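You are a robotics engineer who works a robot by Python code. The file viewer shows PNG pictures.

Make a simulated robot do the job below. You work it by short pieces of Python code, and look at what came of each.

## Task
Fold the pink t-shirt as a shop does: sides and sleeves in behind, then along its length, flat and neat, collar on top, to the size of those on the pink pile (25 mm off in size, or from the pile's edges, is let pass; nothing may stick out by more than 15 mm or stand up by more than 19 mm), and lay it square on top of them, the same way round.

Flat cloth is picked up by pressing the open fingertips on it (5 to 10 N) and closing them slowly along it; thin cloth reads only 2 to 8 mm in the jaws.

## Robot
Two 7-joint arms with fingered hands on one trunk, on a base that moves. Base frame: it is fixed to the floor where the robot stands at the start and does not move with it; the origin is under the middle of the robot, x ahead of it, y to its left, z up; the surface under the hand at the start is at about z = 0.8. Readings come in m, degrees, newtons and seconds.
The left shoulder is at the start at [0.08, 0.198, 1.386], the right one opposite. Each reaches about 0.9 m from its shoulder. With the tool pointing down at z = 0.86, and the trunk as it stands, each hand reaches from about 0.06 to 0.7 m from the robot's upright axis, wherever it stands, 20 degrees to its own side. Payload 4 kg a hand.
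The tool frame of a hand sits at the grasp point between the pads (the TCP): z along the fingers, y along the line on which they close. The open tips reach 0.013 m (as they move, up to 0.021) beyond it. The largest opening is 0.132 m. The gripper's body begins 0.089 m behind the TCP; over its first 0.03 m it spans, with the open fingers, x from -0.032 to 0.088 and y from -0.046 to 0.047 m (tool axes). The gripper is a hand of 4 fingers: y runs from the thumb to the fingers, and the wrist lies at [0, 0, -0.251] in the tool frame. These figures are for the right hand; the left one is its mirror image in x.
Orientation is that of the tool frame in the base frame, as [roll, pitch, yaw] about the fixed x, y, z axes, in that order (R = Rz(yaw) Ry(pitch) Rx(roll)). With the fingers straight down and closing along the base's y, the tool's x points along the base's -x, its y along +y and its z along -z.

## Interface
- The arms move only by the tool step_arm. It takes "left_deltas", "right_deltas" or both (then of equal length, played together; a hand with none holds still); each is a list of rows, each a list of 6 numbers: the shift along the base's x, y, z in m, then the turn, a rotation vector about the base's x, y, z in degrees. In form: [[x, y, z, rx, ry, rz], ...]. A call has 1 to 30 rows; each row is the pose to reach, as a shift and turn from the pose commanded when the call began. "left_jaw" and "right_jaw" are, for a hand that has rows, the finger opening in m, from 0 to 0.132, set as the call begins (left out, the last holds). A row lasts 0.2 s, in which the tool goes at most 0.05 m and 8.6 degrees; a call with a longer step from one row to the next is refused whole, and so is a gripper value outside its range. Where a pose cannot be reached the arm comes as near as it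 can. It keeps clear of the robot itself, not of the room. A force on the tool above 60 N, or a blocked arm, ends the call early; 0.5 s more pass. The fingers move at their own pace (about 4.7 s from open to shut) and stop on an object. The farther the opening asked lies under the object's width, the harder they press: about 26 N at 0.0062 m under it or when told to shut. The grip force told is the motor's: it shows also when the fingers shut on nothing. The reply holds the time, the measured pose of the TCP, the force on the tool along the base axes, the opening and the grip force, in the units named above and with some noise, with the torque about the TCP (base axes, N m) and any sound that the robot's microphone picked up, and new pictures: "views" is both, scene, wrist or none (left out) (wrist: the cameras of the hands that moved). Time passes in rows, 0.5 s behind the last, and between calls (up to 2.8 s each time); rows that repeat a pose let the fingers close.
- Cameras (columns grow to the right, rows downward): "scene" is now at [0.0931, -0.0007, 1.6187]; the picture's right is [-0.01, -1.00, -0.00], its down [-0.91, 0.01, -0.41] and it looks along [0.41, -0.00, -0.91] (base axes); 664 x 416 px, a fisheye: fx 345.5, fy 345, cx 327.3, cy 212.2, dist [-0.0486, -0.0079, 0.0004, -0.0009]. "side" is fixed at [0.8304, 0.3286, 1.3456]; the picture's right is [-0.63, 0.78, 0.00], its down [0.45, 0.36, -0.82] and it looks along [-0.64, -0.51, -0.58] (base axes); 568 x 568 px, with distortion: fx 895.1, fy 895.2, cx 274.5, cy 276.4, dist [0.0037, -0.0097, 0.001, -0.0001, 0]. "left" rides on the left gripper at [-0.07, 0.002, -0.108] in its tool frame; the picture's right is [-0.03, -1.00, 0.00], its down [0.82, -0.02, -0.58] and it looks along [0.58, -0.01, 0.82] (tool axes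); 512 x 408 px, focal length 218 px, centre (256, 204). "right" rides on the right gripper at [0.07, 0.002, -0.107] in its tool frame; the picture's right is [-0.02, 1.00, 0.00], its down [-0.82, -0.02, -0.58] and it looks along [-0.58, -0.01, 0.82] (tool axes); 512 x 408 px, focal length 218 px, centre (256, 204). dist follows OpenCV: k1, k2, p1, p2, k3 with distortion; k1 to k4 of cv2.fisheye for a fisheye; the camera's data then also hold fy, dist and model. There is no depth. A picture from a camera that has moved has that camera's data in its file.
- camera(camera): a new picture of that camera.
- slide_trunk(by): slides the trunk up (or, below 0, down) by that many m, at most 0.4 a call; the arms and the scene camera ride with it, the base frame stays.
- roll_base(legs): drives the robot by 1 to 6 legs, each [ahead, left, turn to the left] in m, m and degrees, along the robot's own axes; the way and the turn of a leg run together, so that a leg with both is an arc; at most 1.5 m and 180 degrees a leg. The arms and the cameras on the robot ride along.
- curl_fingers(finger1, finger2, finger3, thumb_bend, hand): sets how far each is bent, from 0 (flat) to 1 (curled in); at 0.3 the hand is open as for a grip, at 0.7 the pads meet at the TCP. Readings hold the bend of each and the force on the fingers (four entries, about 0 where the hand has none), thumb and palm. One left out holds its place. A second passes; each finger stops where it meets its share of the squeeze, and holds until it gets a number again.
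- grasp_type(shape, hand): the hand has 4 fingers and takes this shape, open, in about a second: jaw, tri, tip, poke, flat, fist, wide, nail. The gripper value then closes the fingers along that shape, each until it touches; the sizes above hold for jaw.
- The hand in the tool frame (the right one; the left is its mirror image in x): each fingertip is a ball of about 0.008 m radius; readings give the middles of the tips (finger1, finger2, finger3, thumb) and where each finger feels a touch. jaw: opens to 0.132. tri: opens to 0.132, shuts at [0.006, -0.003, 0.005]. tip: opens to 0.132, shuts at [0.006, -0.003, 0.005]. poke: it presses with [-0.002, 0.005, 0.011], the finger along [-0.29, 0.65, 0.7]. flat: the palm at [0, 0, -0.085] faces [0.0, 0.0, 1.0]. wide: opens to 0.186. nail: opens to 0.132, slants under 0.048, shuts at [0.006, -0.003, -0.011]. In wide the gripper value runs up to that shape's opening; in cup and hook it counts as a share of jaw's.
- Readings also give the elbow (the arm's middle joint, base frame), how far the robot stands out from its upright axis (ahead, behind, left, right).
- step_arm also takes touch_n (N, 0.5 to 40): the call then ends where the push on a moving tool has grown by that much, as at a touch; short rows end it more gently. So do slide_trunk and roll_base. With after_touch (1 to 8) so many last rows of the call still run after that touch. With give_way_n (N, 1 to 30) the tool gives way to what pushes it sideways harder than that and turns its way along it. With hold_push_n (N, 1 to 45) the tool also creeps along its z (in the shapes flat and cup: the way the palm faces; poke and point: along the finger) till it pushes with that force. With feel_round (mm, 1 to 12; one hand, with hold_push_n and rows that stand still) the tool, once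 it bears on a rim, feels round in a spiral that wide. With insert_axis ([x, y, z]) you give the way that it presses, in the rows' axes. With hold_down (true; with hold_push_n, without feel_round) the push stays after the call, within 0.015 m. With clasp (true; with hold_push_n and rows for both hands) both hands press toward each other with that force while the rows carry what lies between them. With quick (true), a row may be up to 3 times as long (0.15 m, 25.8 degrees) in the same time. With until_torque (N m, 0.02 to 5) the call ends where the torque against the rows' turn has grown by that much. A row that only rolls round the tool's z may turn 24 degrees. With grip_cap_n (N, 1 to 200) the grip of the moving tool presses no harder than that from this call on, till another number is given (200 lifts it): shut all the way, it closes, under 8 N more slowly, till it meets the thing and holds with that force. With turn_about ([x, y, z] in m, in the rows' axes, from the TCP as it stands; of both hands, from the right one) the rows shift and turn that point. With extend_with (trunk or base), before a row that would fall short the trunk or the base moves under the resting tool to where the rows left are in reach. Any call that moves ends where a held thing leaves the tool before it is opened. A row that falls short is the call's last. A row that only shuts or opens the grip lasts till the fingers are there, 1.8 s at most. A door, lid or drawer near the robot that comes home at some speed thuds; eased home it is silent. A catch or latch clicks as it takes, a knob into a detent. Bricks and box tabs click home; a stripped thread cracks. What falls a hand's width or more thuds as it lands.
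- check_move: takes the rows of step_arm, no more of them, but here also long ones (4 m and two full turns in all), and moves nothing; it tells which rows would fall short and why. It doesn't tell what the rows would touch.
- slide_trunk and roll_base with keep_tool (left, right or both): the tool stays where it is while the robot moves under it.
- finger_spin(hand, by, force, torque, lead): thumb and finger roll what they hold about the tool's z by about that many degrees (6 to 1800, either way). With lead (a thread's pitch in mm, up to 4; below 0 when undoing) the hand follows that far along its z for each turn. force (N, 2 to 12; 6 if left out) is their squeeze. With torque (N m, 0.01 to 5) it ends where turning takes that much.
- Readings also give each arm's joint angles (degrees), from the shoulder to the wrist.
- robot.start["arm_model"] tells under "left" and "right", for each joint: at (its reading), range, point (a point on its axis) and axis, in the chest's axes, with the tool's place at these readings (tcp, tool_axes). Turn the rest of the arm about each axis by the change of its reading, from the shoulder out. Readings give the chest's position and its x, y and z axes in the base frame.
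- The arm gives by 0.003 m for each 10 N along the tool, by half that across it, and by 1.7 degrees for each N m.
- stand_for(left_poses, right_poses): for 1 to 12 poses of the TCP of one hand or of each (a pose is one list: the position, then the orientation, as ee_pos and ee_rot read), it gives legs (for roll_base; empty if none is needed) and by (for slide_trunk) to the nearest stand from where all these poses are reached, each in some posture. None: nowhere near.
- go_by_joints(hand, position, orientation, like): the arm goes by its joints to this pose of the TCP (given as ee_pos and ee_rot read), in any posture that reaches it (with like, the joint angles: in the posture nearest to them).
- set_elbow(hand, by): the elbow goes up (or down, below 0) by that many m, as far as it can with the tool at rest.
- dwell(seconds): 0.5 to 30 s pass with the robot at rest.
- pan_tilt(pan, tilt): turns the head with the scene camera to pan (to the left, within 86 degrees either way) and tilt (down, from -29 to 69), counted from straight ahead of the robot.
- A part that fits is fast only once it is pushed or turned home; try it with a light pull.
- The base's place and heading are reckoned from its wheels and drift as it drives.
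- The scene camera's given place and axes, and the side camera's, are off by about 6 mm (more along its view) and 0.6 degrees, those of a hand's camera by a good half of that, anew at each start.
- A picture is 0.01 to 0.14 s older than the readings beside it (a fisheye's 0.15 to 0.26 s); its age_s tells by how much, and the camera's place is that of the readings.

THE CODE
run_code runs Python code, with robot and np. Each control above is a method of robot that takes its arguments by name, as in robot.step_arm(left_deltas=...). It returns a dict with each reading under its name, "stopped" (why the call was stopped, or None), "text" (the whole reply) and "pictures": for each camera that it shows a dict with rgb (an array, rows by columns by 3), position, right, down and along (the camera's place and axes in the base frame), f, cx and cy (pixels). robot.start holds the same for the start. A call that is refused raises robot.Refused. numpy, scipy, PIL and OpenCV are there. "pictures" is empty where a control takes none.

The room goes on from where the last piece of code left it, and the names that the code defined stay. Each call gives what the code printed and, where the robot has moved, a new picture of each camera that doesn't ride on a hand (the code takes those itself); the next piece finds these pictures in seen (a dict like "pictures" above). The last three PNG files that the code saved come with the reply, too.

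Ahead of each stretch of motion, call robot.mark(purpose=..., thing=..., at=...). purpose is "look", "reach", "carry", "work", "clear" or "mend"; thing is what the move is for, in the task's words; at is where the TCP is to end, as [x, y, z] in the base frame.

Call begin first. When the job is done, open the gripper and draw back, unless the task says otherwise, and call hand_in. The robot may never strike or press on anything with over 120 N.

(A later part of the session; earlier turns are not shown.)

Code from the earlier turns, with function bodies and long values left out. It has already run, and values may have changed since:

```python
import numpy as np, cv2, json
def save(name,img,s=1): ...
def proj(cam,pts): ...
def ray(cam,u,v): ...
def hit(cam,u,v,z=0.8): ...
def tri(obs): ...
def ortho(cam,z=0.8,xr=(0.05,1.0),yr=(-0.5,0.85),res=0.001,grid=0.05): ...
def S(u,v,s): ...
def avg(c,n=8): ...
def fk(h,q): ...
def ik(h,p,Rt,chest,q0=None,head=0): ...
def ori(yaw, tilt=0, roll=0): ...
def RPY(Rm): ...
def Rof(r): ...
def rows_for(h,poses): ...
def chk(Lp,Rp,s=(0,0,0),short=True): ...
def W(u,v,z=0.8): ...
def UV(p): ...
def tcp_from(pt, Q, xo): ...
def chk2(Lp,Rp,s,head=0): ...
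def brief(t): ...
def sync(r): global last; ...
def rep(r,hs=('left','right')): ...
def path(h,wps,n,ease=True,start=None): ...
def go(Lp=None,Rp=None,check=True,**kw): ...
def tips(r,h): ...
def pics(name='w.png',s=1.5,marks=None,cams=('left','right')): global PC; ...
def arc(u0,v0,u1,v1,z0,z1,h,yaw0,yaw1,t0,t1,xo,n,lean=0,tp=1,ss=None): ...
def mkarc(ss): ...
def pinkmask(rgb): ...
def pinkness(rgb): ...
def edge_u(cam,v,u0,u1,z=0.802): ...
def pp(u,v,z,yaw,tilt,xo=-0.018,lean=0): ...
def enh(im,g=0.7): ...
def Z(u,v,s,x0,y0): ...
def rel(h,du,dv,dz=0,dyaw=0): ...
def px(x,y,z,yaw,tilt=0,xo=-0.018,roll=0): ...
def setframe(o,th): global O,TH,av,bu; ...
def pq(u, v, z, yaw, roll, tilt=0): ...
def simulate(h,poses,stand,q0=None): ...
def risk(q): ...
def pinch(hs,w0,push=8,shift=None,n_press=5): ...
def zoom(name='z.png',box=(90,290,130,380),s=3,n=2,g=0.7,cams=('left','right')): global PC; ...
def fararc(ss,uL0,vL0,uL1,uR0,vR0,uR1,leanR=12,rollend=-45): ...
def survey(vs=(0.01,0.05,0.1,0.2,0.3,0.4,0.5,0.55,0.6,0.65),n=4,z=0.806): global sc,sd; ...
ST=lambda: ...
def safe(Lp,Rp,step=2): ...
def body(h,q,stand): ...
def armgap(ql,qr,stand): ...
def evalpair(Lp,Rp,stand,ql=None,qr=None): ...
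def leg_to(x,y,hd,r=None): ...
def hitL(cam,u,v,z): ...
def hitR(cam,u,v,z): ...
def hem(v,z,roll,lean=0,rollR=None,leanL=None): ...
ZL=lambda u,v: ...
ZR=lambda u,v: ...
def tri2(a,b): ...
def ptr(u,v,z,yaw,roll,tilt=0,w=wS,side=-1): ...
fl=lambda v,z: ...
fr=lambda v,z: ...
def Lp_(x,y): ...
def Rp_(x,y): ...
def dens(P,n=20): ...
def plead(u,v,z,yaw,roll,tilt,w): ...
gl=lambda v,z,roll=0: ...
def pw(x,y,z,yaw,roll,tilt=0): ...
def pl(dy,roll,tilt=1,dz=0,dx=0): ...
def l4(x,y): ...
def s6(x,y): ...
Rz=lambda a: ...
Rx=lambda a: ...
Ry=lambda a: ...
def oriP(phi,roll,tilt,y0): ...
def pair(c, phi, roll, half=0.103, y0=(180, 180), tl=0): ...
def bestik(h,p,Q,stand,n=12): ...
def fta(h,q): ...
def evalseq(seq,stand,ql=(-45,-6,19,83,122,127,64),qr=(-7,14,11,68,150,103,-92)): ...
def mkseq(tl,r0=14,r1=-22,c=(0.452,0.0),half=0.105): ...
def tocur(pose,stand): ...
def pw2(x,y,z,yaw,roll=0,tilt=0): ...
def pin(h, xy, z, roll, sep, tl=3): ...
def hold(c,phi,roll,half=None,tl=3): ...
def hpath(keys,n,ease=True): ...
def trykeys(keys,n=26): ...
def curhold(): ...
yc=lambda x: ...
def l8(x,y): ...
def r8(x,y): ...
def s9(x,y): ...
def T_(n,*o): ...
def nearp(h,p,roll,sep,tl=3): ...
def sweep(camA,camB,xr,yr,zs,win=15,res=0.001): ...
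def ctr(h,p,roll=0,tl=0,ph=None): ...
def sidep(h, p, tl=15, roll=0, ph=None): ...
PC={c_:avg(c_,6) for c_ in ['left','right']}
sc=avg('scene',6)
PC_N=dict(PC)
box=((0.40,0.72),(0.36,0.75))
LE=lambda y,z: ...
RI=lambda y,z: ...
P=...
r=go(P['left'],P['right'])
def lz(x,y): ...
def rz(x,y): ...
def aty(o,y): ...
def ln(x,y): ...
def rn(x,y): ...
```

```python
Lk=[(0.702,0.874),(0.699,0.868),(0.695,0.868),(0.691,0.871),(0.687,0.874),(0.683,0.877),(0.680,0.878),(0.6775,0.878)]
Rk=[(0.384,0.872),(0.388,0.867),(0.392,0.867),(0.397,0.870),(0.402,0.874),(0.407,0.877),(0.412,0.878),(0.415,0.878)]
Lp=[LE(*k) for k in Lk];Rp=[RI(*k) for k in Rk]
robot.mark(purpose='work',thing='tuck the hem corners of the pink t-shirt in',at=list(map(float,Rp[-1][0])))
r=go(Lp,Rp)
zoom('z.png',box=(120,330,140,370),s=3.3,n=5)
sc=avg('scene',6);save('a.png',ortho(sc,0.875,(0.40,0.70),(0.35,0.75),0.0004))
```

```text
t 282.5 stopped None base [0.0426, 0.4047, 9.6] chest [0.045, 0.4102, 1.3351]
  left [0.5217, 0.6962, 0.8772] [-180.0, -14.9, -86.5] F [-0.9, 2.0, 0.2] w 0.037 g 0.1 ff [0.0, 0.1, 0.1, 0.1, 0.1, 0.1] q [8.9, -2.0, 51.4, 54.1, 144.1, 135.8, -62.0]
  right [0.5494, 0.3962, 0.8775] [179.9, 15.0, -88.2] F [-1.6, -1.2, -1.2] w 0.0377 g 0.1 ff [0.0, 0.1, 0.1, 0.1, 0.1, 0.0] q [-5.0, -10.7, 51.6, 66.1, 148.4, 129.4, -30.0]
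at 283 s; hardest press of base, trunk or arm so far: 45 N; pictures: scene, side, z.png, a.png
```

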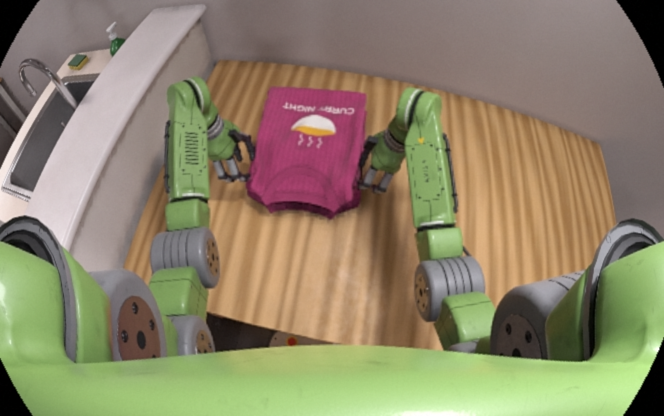

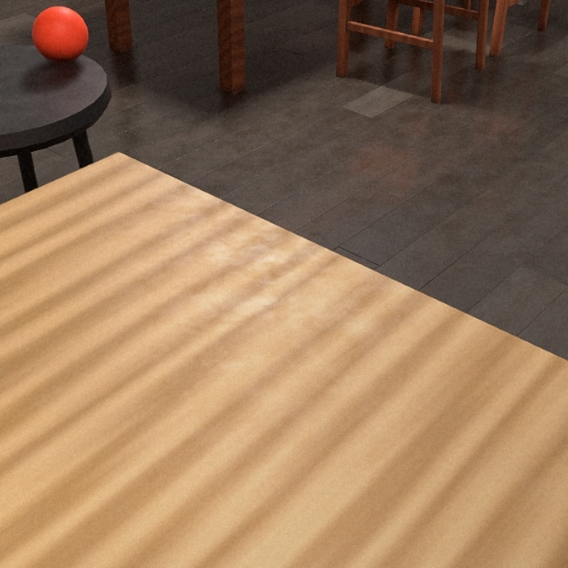

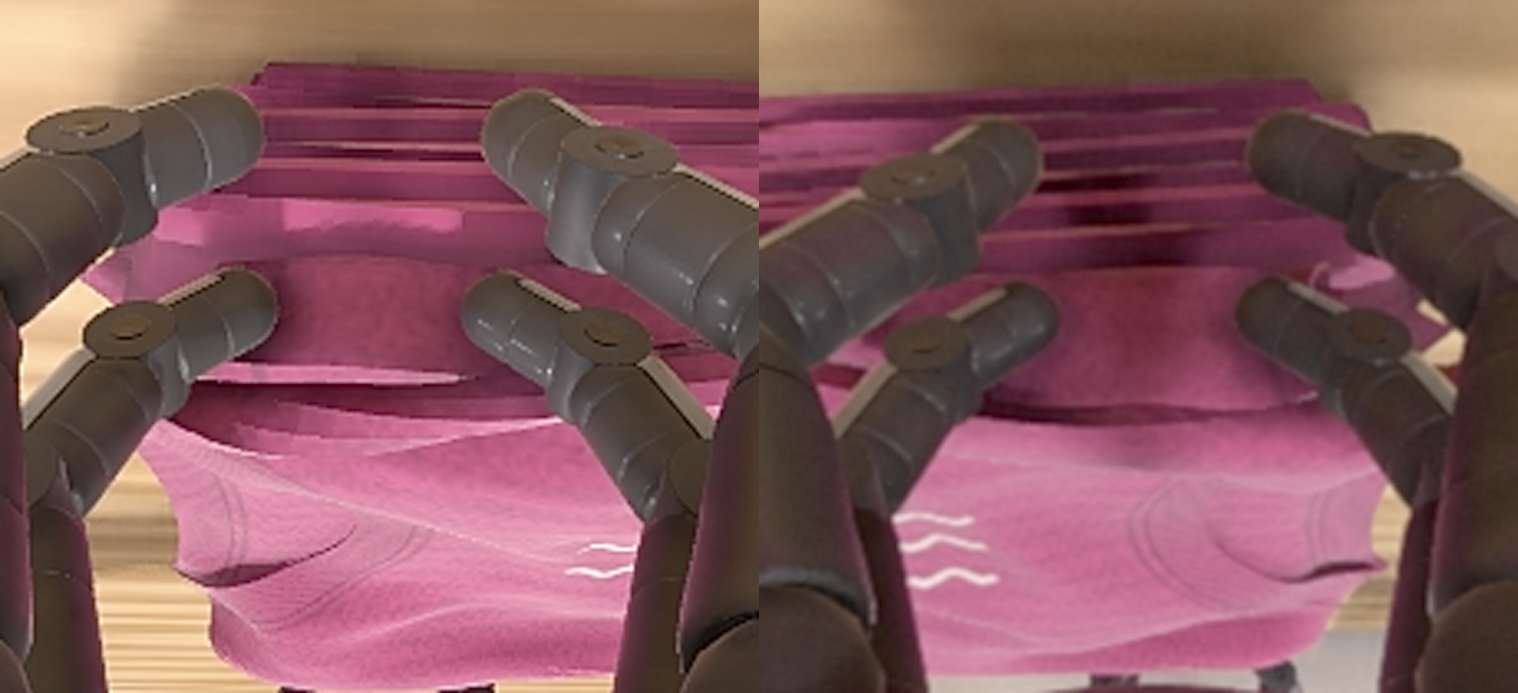

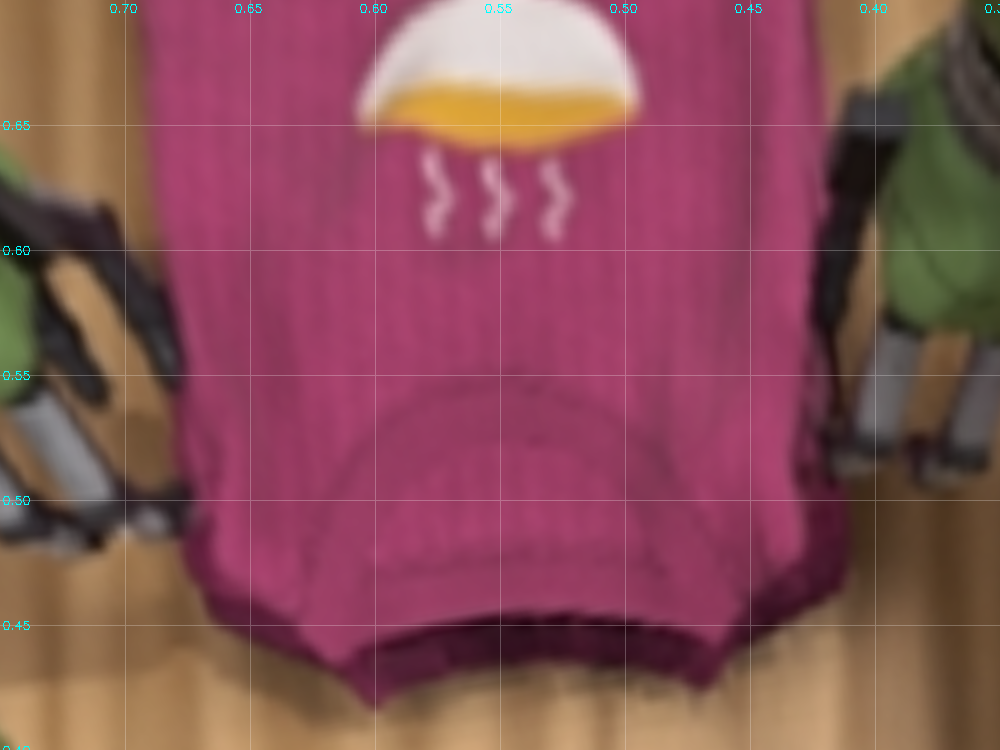

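```python
Lp=[LE(*k) for k in [(0.682,0.879),(0.690,0.882),(0.699,0.888),(0.705,0.897),(0.708,0.905)]]
Rp=[RI(*k) for k in [(0.410,0.879),(0.402,0.882),(0.393,0.888),(0.387,0.897),(0.384,0.905)]]
r=go(Lp,Rp)
zoom('z.png',box=(100,330,140,370),s=3.3,n=5)
sc=avg('scene',8);save('a.png',ortho(sc,0.875,(0.40,0.84),(0.35,0.75),0.0004))
save('b.png',enh(cv2.resize(sc['rgb'][80:230,230:390],None,fx=8,fy=8,interpolation=cv2.INTER_CUBIC),0.7))
```

```text
t 284.1 stopped None base [0.0426, 0.4047, 9.6] chest [0.045, 0.4102, 1.3351]
  left [0.5222, 0.7264, 0.9048] [-179.9, -15.0, -86.5] F [-0.3, 1.8, -0.8] w 0.037 g 0.1 ff [0.0, 0.1, 0.0, 0.0, 0.1, 0.1] q [12.5, -0.4, 55.6, 50.4, 140.1, 141.5, -69.0]
  right [0.5493, 0.3655, 0.9041] [180.0, 15.0, -88.2] F [-1.0, -2.3, -1.7] w 0.038 g 0.0 ff [0.0, 0.0, 0.0, 0.1, 0.1, 0.0] q [-0.7, -13.6, 57.6, 66.3, 143.9, 136.9, -38.2]
at 284 s; hardest press of base, trunk or arm so far: 45 N; pictures: scene, side, z.png, a.png, b.png
```

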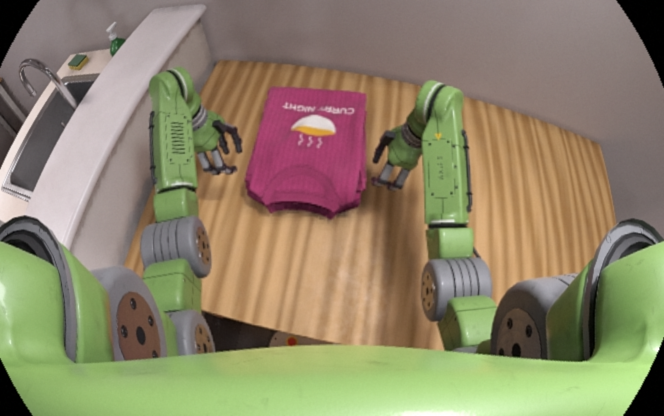

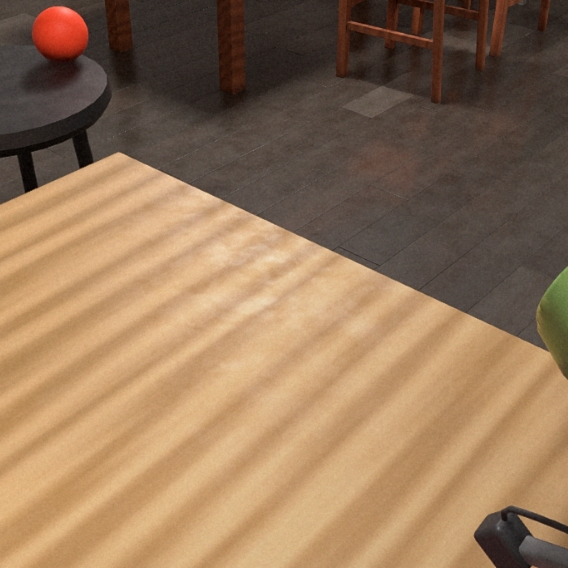

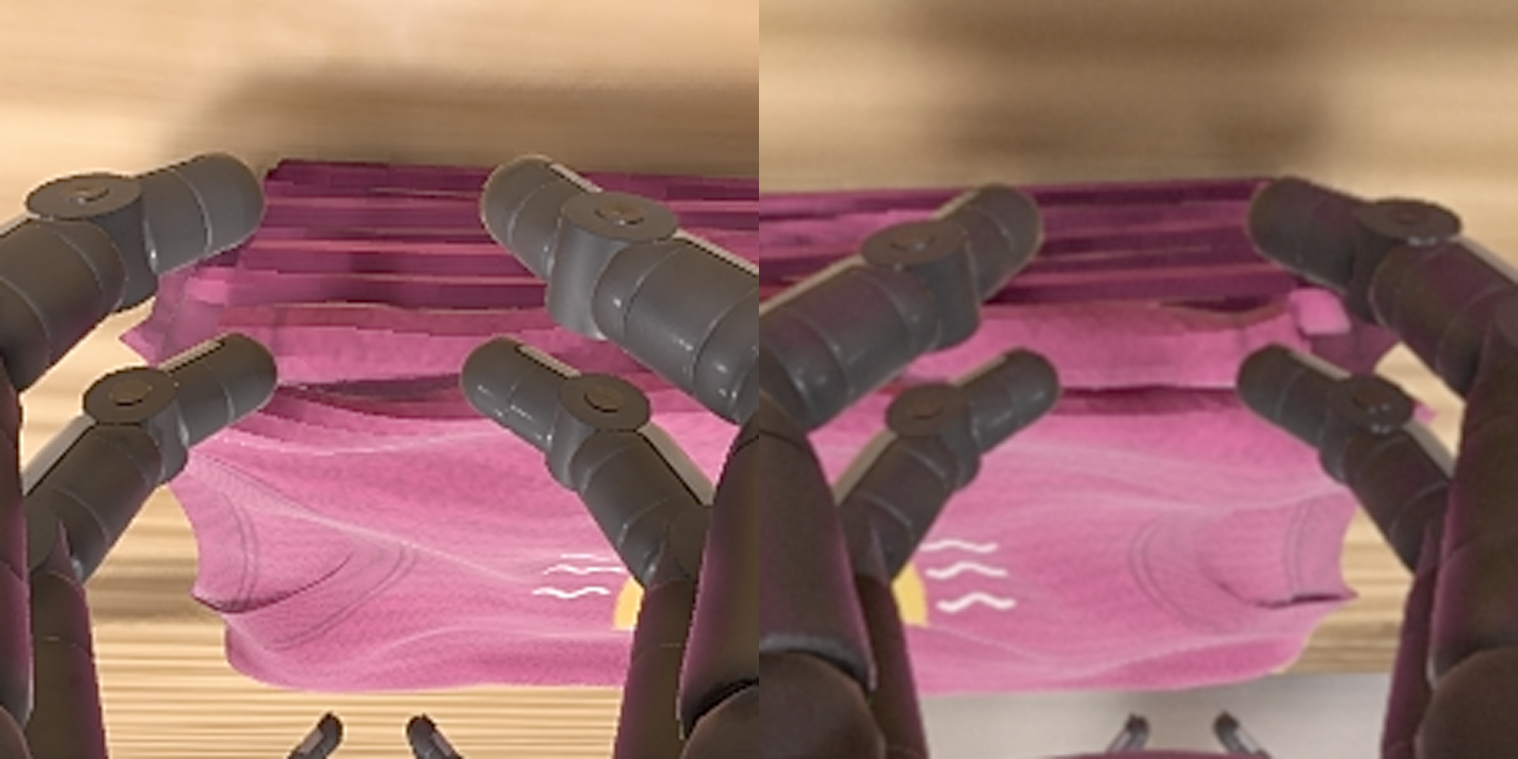

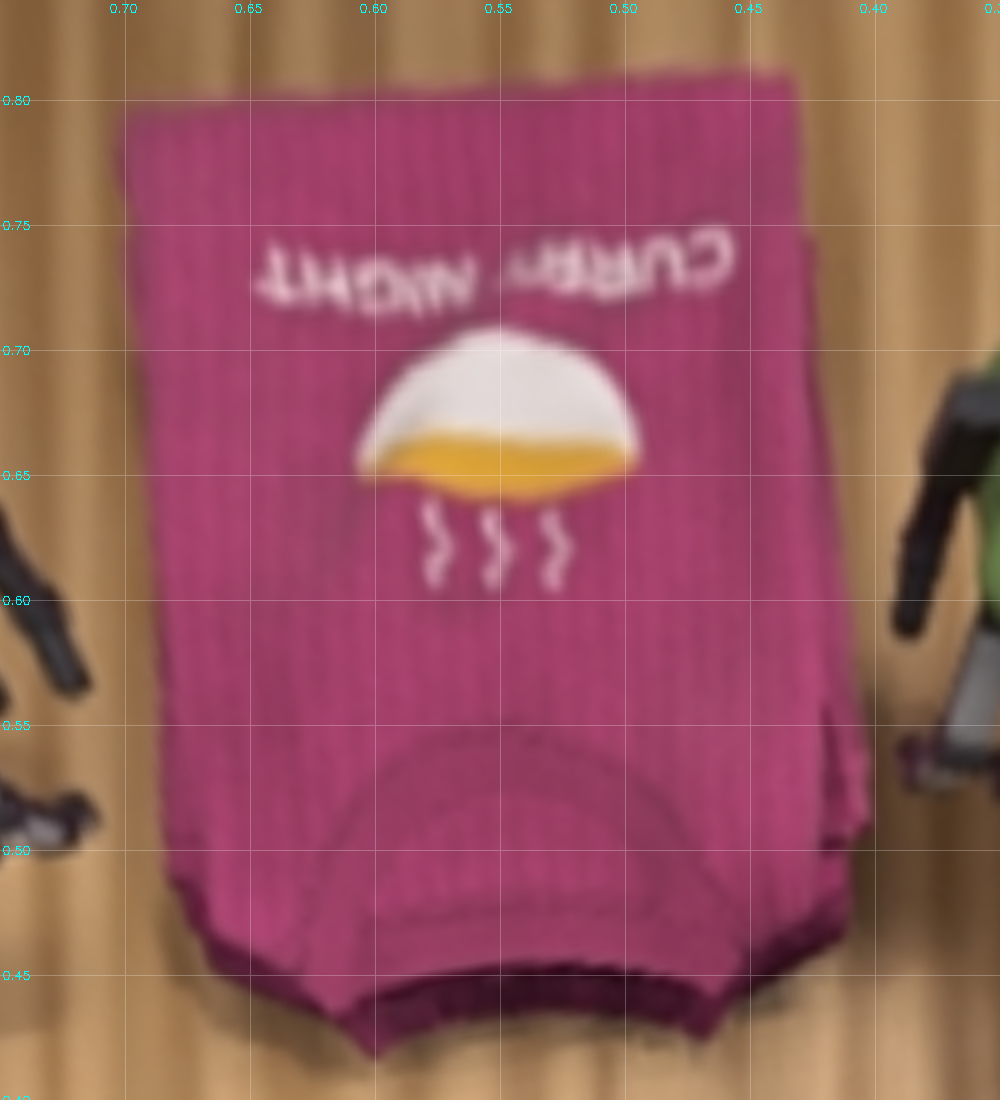

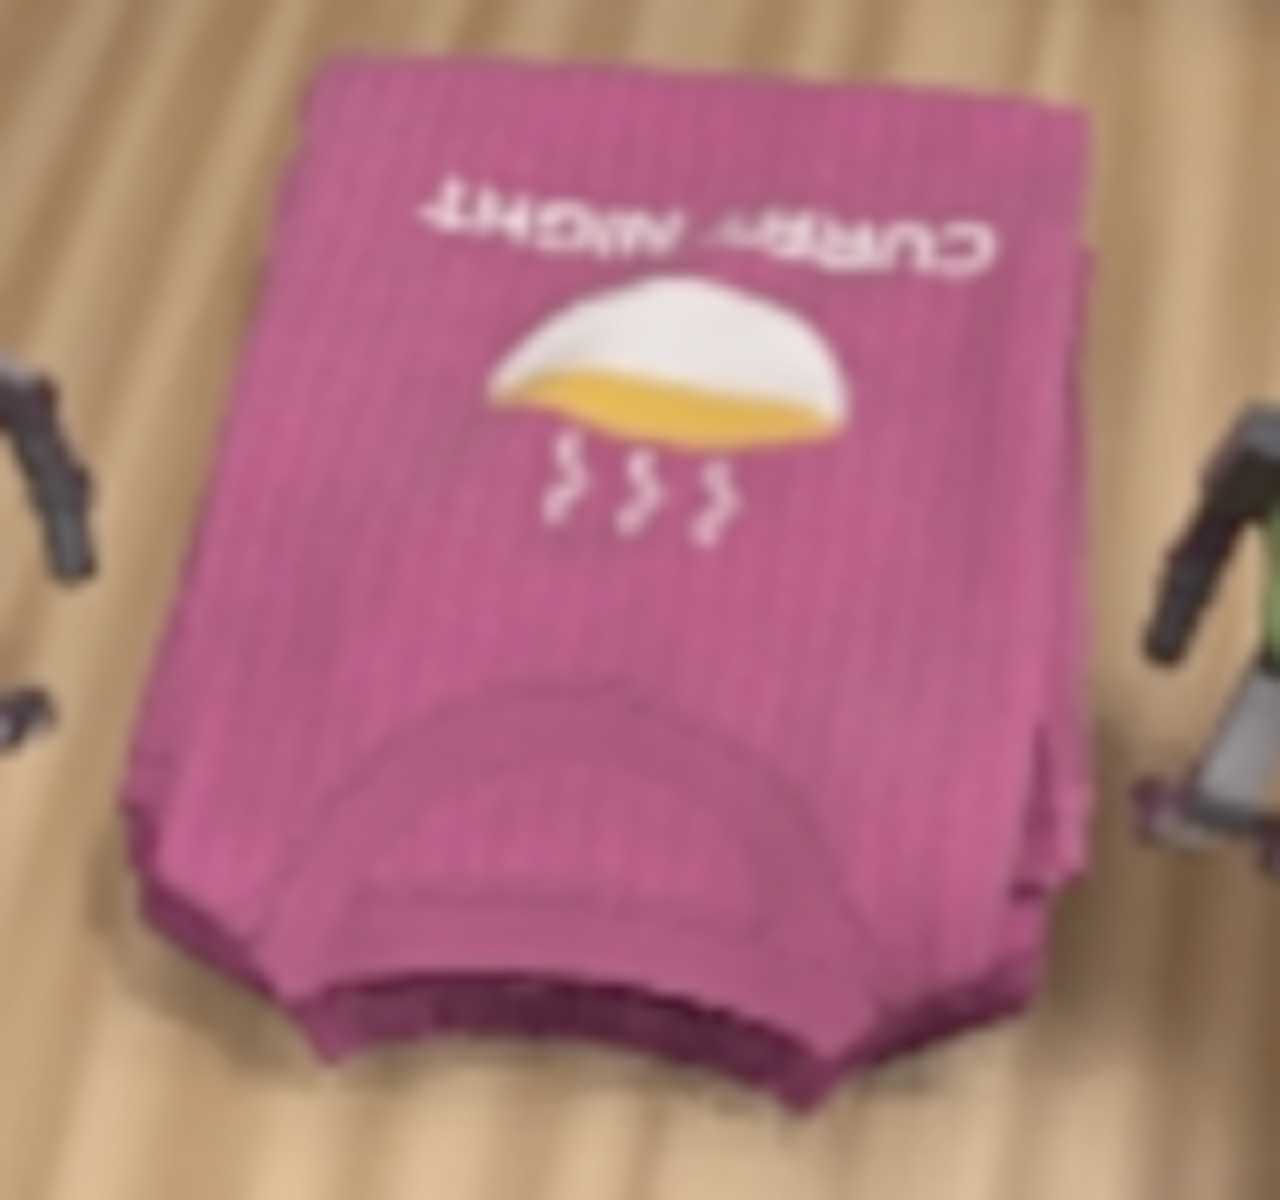

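```python
def outp(h,p,tl=10,roll=0,ph=-87):
    # p: middle of the two tips on the hand's outer side
    Q=oriP(ph,roll,-tl if h=='left' else tl,180)
    xo=-0.018 if h=='left' else 0.018
    return (np.array(p,float)-Q@np.array([xo,0,0.005]),Q)
P={'left':path('left',[outp('left',(0.505,0.725,0.918),13),outp('left',(0.483,0.675,0.922)),outp('left',(0.478,0.654,0.908))],8),
   'right':path('right',[outp('right',(0.53,0.368,0.92),13),outp('right',(0.497,0.418,0.925)),outp('right',(0.491,0.438,0.912))],8)}
e,a,b=evalpair(P['left'][1::2],P['right'][1::2],ST());print(e)
robot.mark(purpose='reach',thing='shoulders of the pink t-shirt',at=list(map(float,P['right'][-1][0])))
r=go(P['left'],P['right'],left_jaw=0.012,right_jaw=0.012)
for h in ['left','right']: print(h,tips(r,h).round(4).tolist())
zoom('z.png',box=(70,300,140,370),s=3.3,n=5)
box=((0.42,0.60),(0.37,0.73))
save('c.png',np.vstack([enh(ortho(PC['left'],0.885,*box,0.0003,0.02),0.7),enh(ortho(PC['right'],0.885,*box,0.0003,0.02),0.7)]))
```

```text
['e0/0 r3/-3 g253', 'e0/0 r5/-9 g206', 'e0/0 r2/-15 g136', 'e0/0 r-0/-17 g97']
t 286.7 stopped None base [0.0426, 0.4047, 9.6] chest [0.0444, 0.4101, 1.3351]
  left [0.4807, 0.6371, 0.9148] [180.0, -10.1, -86.9] F [0.0, 1.5, 0.5] w 0.012 g 0.1 ff [0.0, 0.0, 0.0, 0.0, 0.1, 0.1] q [-0.4, -17.7, 64.3, 64.6, 132.1, 146.2, -61.0]
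  right [0.4915, 0.4552, 0.9193] [179.9, 10.0, -87.0] F [0.8, -0.5, -0.4] w 0.0127 g 0.1 ff [0.0, 0.0, 0.1, 0.0, 0.0, 0.1] q [-18.8, -17.0, 59.8, 71.3, 134.8, 141.2, -25.8]
left [[0.4658, 0.6526, 0.9062], [0.4669, 0.6177, 0.9122], [0.4954, 0.6191, 0.913], [0.4944, 0.6551, 0.9068]]
right [[0.4784, 0.4384, 0.9117], [0.4765, 0.473, 0.9174], [0.5042, 0.4749, 0.9171], [0.5065, 0.4388, 0.9114]]
at 287 s; hardest press of base, trunk or arm so far: 45 N; pictures: scene, side, z.png, c.png
```

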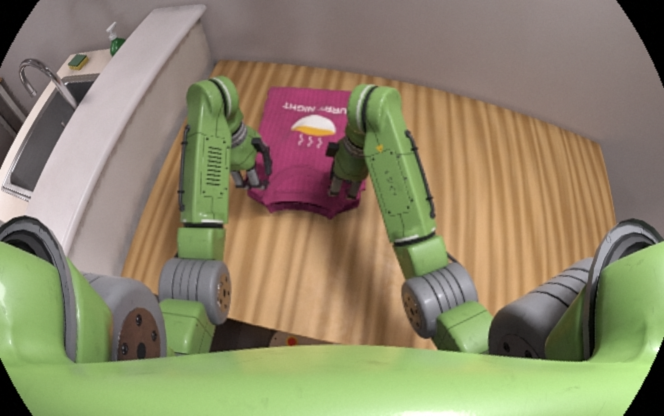

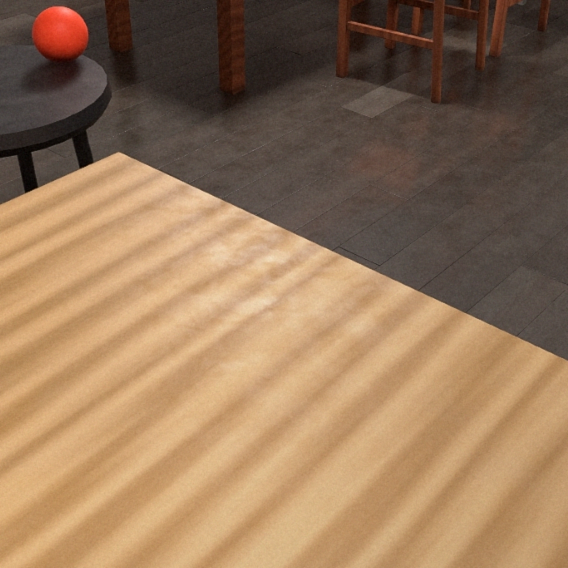

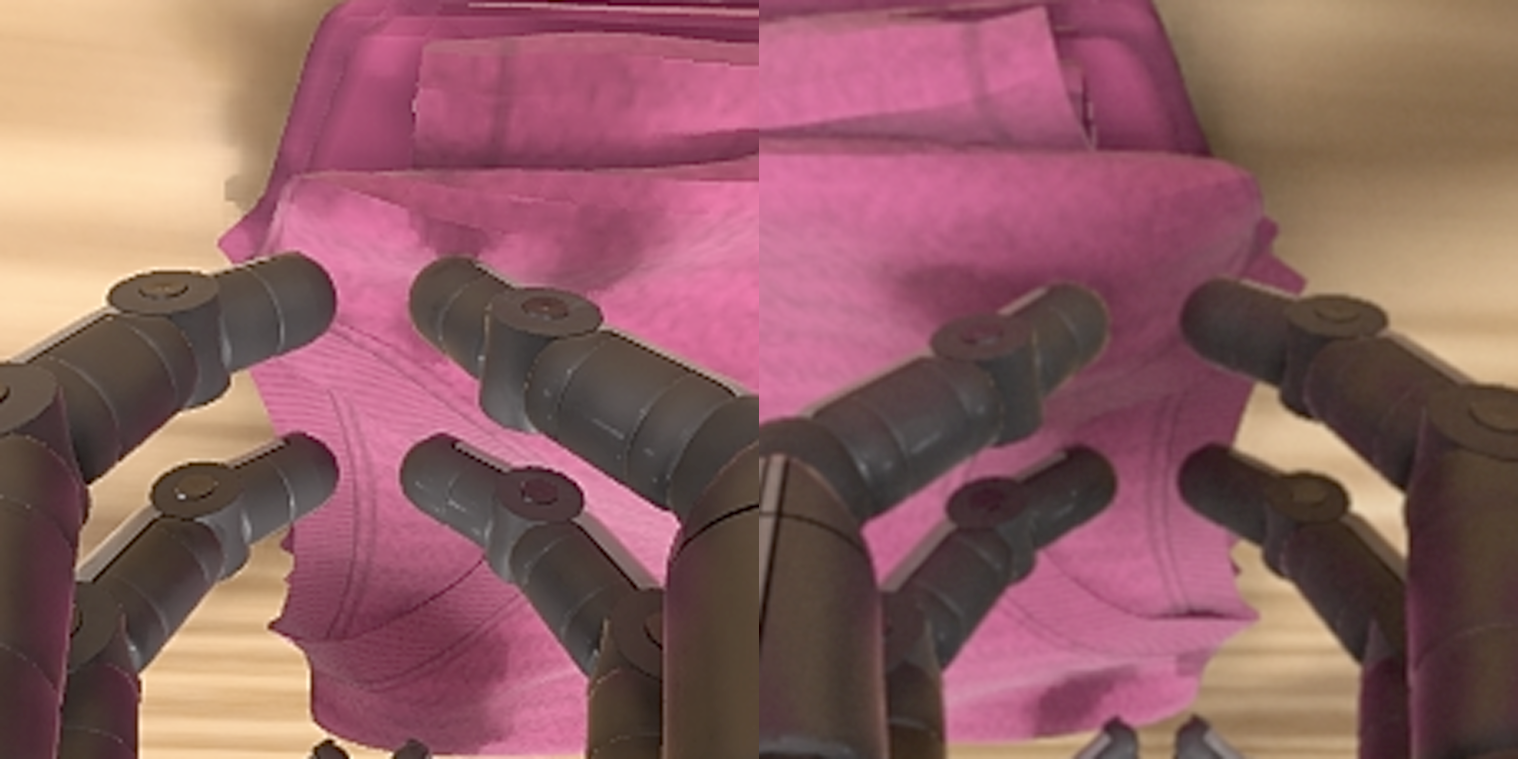

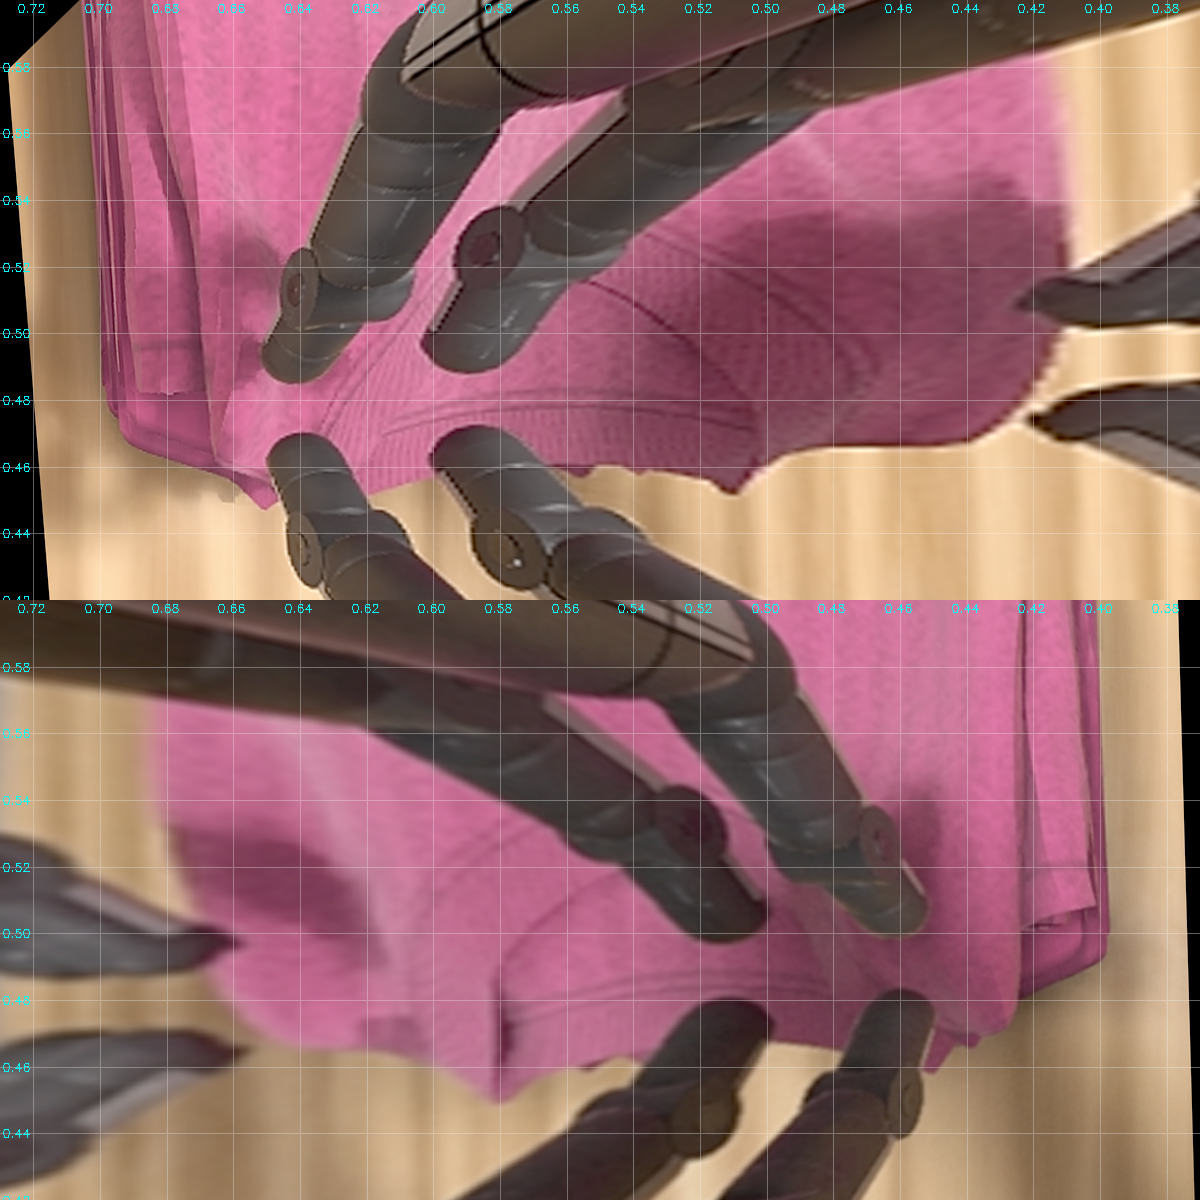

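```python
Lk=[(0.653,0.899),(0.654,0.893),(0.657,0.887),(0.660,0.881),(0.6625,0.877),(0.664,0.8745)]
Rk=[(0.438,0.904),(0.437,0.897),(0.434,0.890),(0.430,0.883),(0.427,0.878),(0.425,0.8745)]
Lp=[outp('left',(0.478,*k)) for k in Lk];Rp=[outp('right',(0.489,*k)) for k in Rk]
robot.mark(purpose='work',thing='press the shoulders of the pink t-shirt flat',at=list(map(float,Rp[-1][0])))
r=go(Lp+Lp[-1:]*2,Rp+Rp[-1:]*2)
for h in ['left','right']: print(h,tips(r,h).round(4).tolist())
zoom('z.png',box=(90,320,140,370),s=3.3,n=5)
box=((0.42,0.60),(0.37,0.73))
save('c.png',np.vstack([enh(ortho(PC['left'],0.87,*box,0.0003,0.02),0.7),enh(ortho(PC['right'],0.87,*box,0.0003,0.02),0.7)]))
```

```text
t 288.5 stopped None base [0.0426, 0.4047, 9.6] chest [0.0437, 0.41, 1.3352]
  left [0.4812, 0.6468, 0.8831] [-179.8, -10.1, -87.0] F [-0.4, -0.4, 5.3] w 0.0118 g 0.0 ff [0.1, 0.0, 0.0, 0.1, 0.0, 0.0] q [1.0, -15.6, 57.4, 65.9, 137.1, 139.3, -57.7]
  right [0.4903, 0.4424, 0.8835] [-179.9, 10.1, -86.9] F [-2.2, 1.5, 3.2] w 0.0127 g 0.0 ff [0.0, 0.1, 0.0, 0.0, 0.1, 0.0] q [-17.2, -17.3, 53.7, 73.6, 140.0, 133.8, -22.9]
left [[0.4664, 0.6623, 0.8745], [0.4674, 0.6274, 0.8805], [0.4959, 0.6287, 0.8813], [0.4938, 0.6646, 0.875]]
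right [[0.4772, 0.4256, 0.8758], [0.4753, 0.4602, 0.8816], [0.503, 0.4621, 0.8814], [0.504, 0.4259, 0.8754]]
at 289 s; hardest press of base, trunk or arm so far: 45 N; pictures: scene, side, z.png, c.png
```

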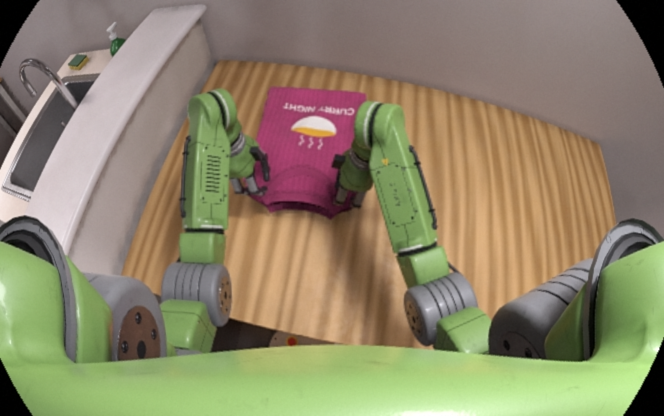

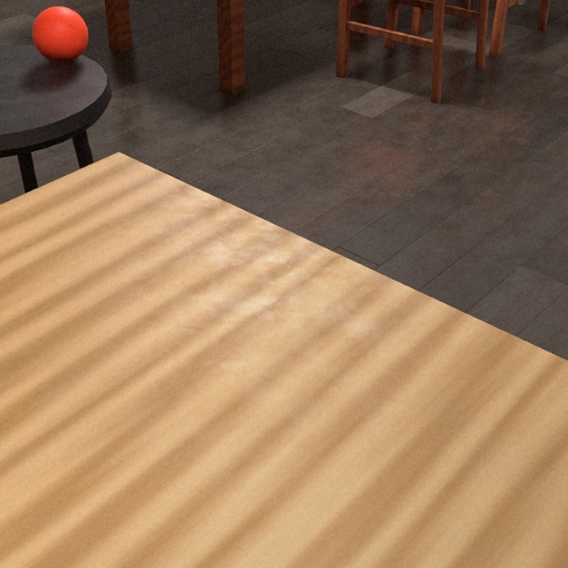

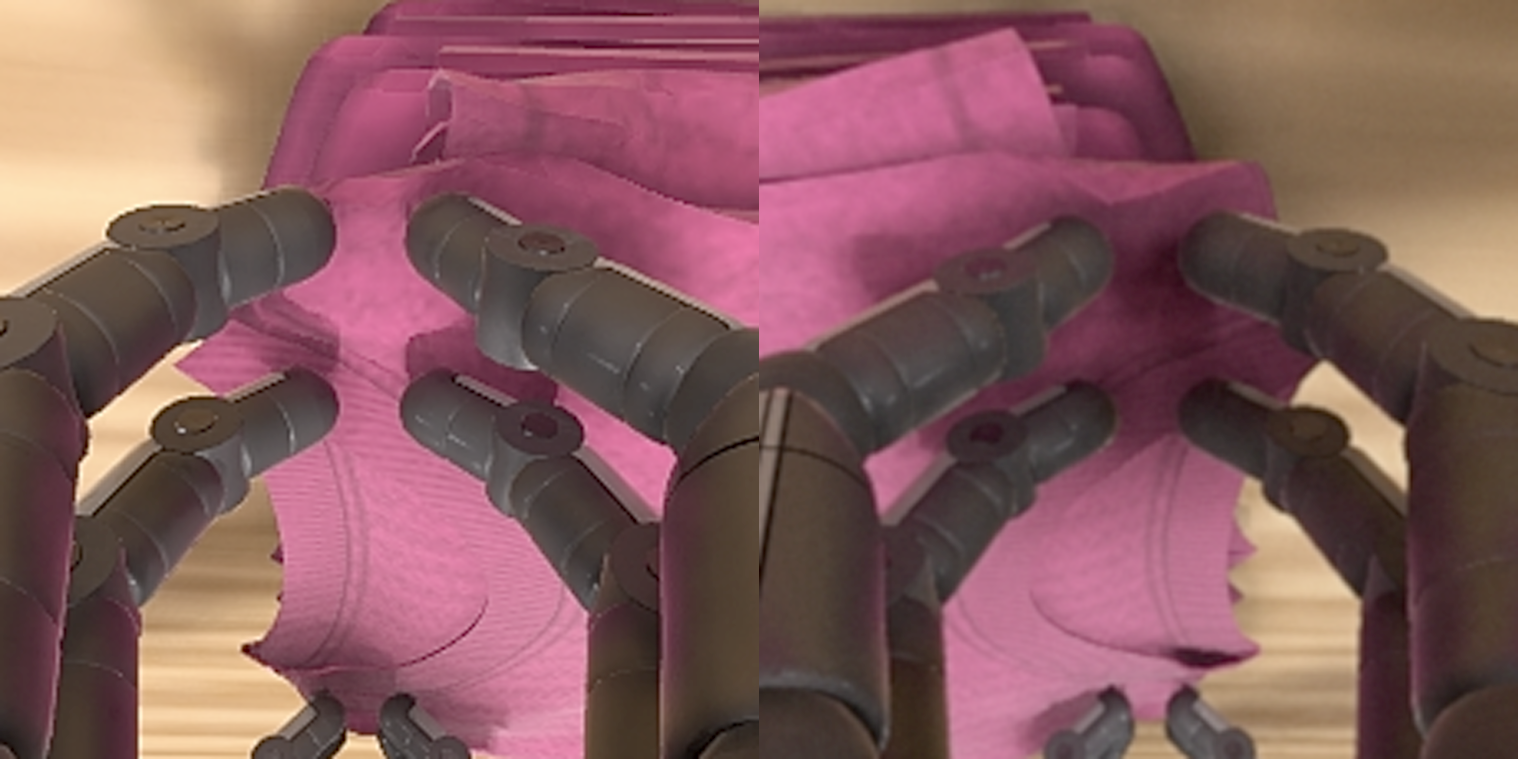

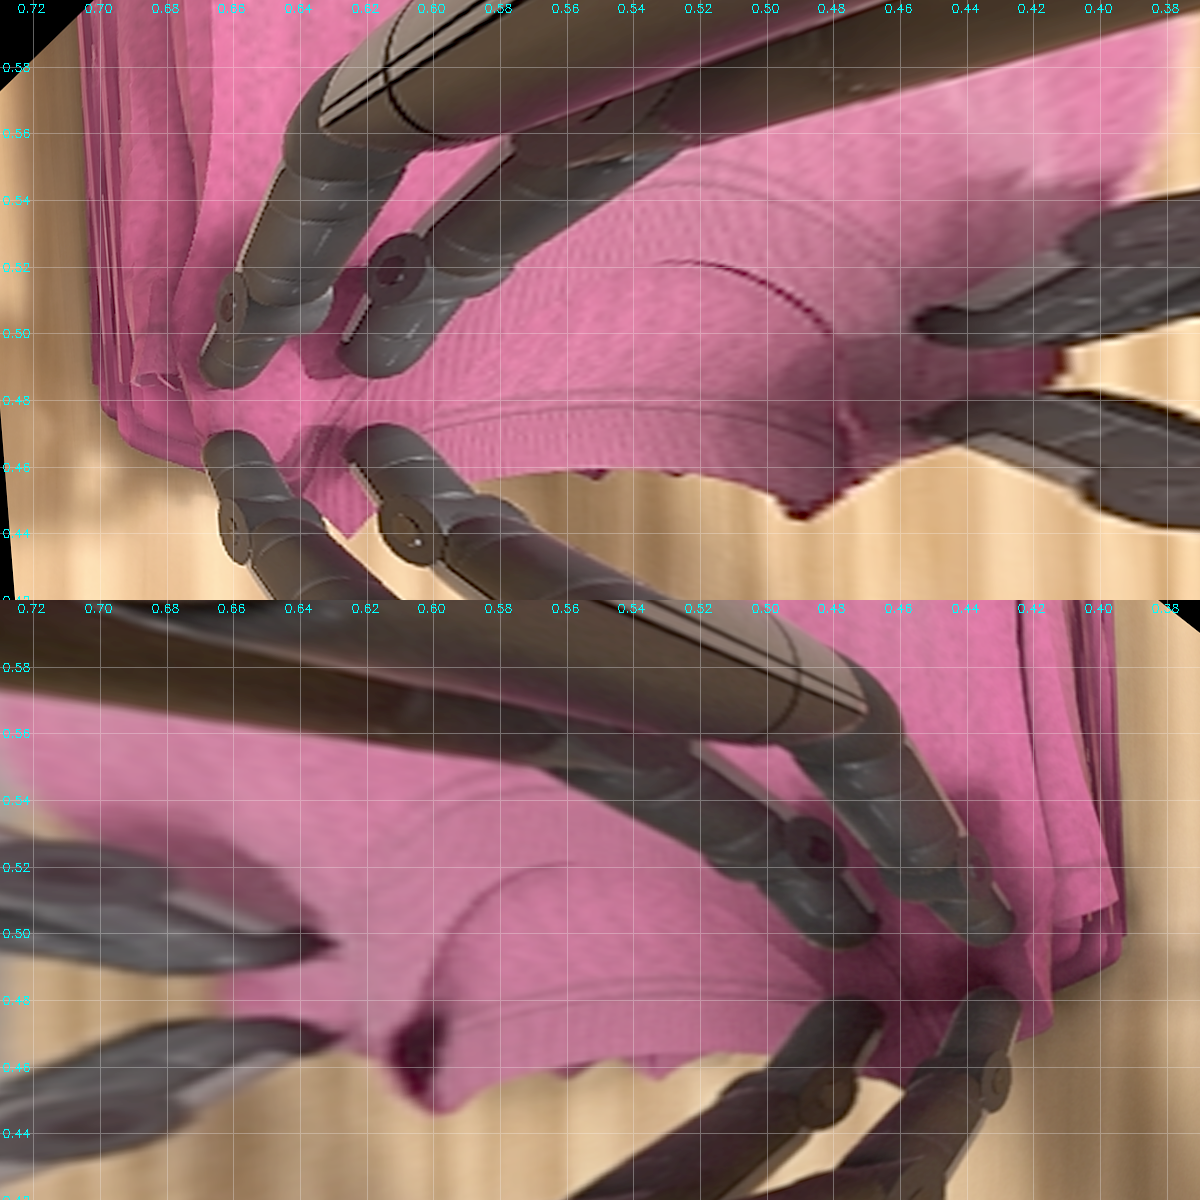

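```python
Lp=[outp('left',(0.478,*k)) for k in [(0.6645,0.880),(0.666,0.890),(0.668,0.905),(0.670,0.918),(0.671,0.925)]]
Rp=[outp('right',(0.489,*k)) for k in [(0.4245,0.880),(0.423,0.890),(0.421,0.905),(0.419,0.918),(0.418,0.925)]]
r=go(Lp,Rp)
zoom('z.png',box=(90,320,140,370),s=3.3,n=5)
box=((0.42,0.62),(0.37,0.73))
save('c.png',np.vstack([enh(ortho(PC['left'],0.875,*box,0.0003,0.02),0.7),enh(ortho(PC['right'],0.875,*box,0.0003,0.02),0.7)]))
print(PC['left']['position'],PC['right']['position'])
```

```text
t 290.2 stopped None base [0.0426, 0.4047, 9.6] chest [0.0445, 0.4101, 1.3351]
  left [0.4811, 0.6544, 0.932] [-180.0, -10.1, -86.9] F [-1.5, 1.4, 0.3] w 0.0125 g 0.1 ff [0.0, 0.0, 0.1, 0.1, 0.1, 0.1] q [2.1, -17.9, 68.6, 61.9, 129.0, 150.1, -66.2]
  right [0.4902, 0.4353, 0.9323] [179.9, 10.0, -87.0] F [-0.5, -0.8, -1.9] w 0.012 g 0.0 ff [0.0, 0.0, 0.0, 0.1, 0.1, 0.0] q [-16.3, -20.3, 63.9, 72.1, 132.0, 145.2, -31.1]
[0.4743 0.7414 1.0264] [0.4932 0.3488 1.0257]
at 290 s; hardest press of base, trunk or arm so far: 45 N; pictures: scene, side, z.png, c.png
```

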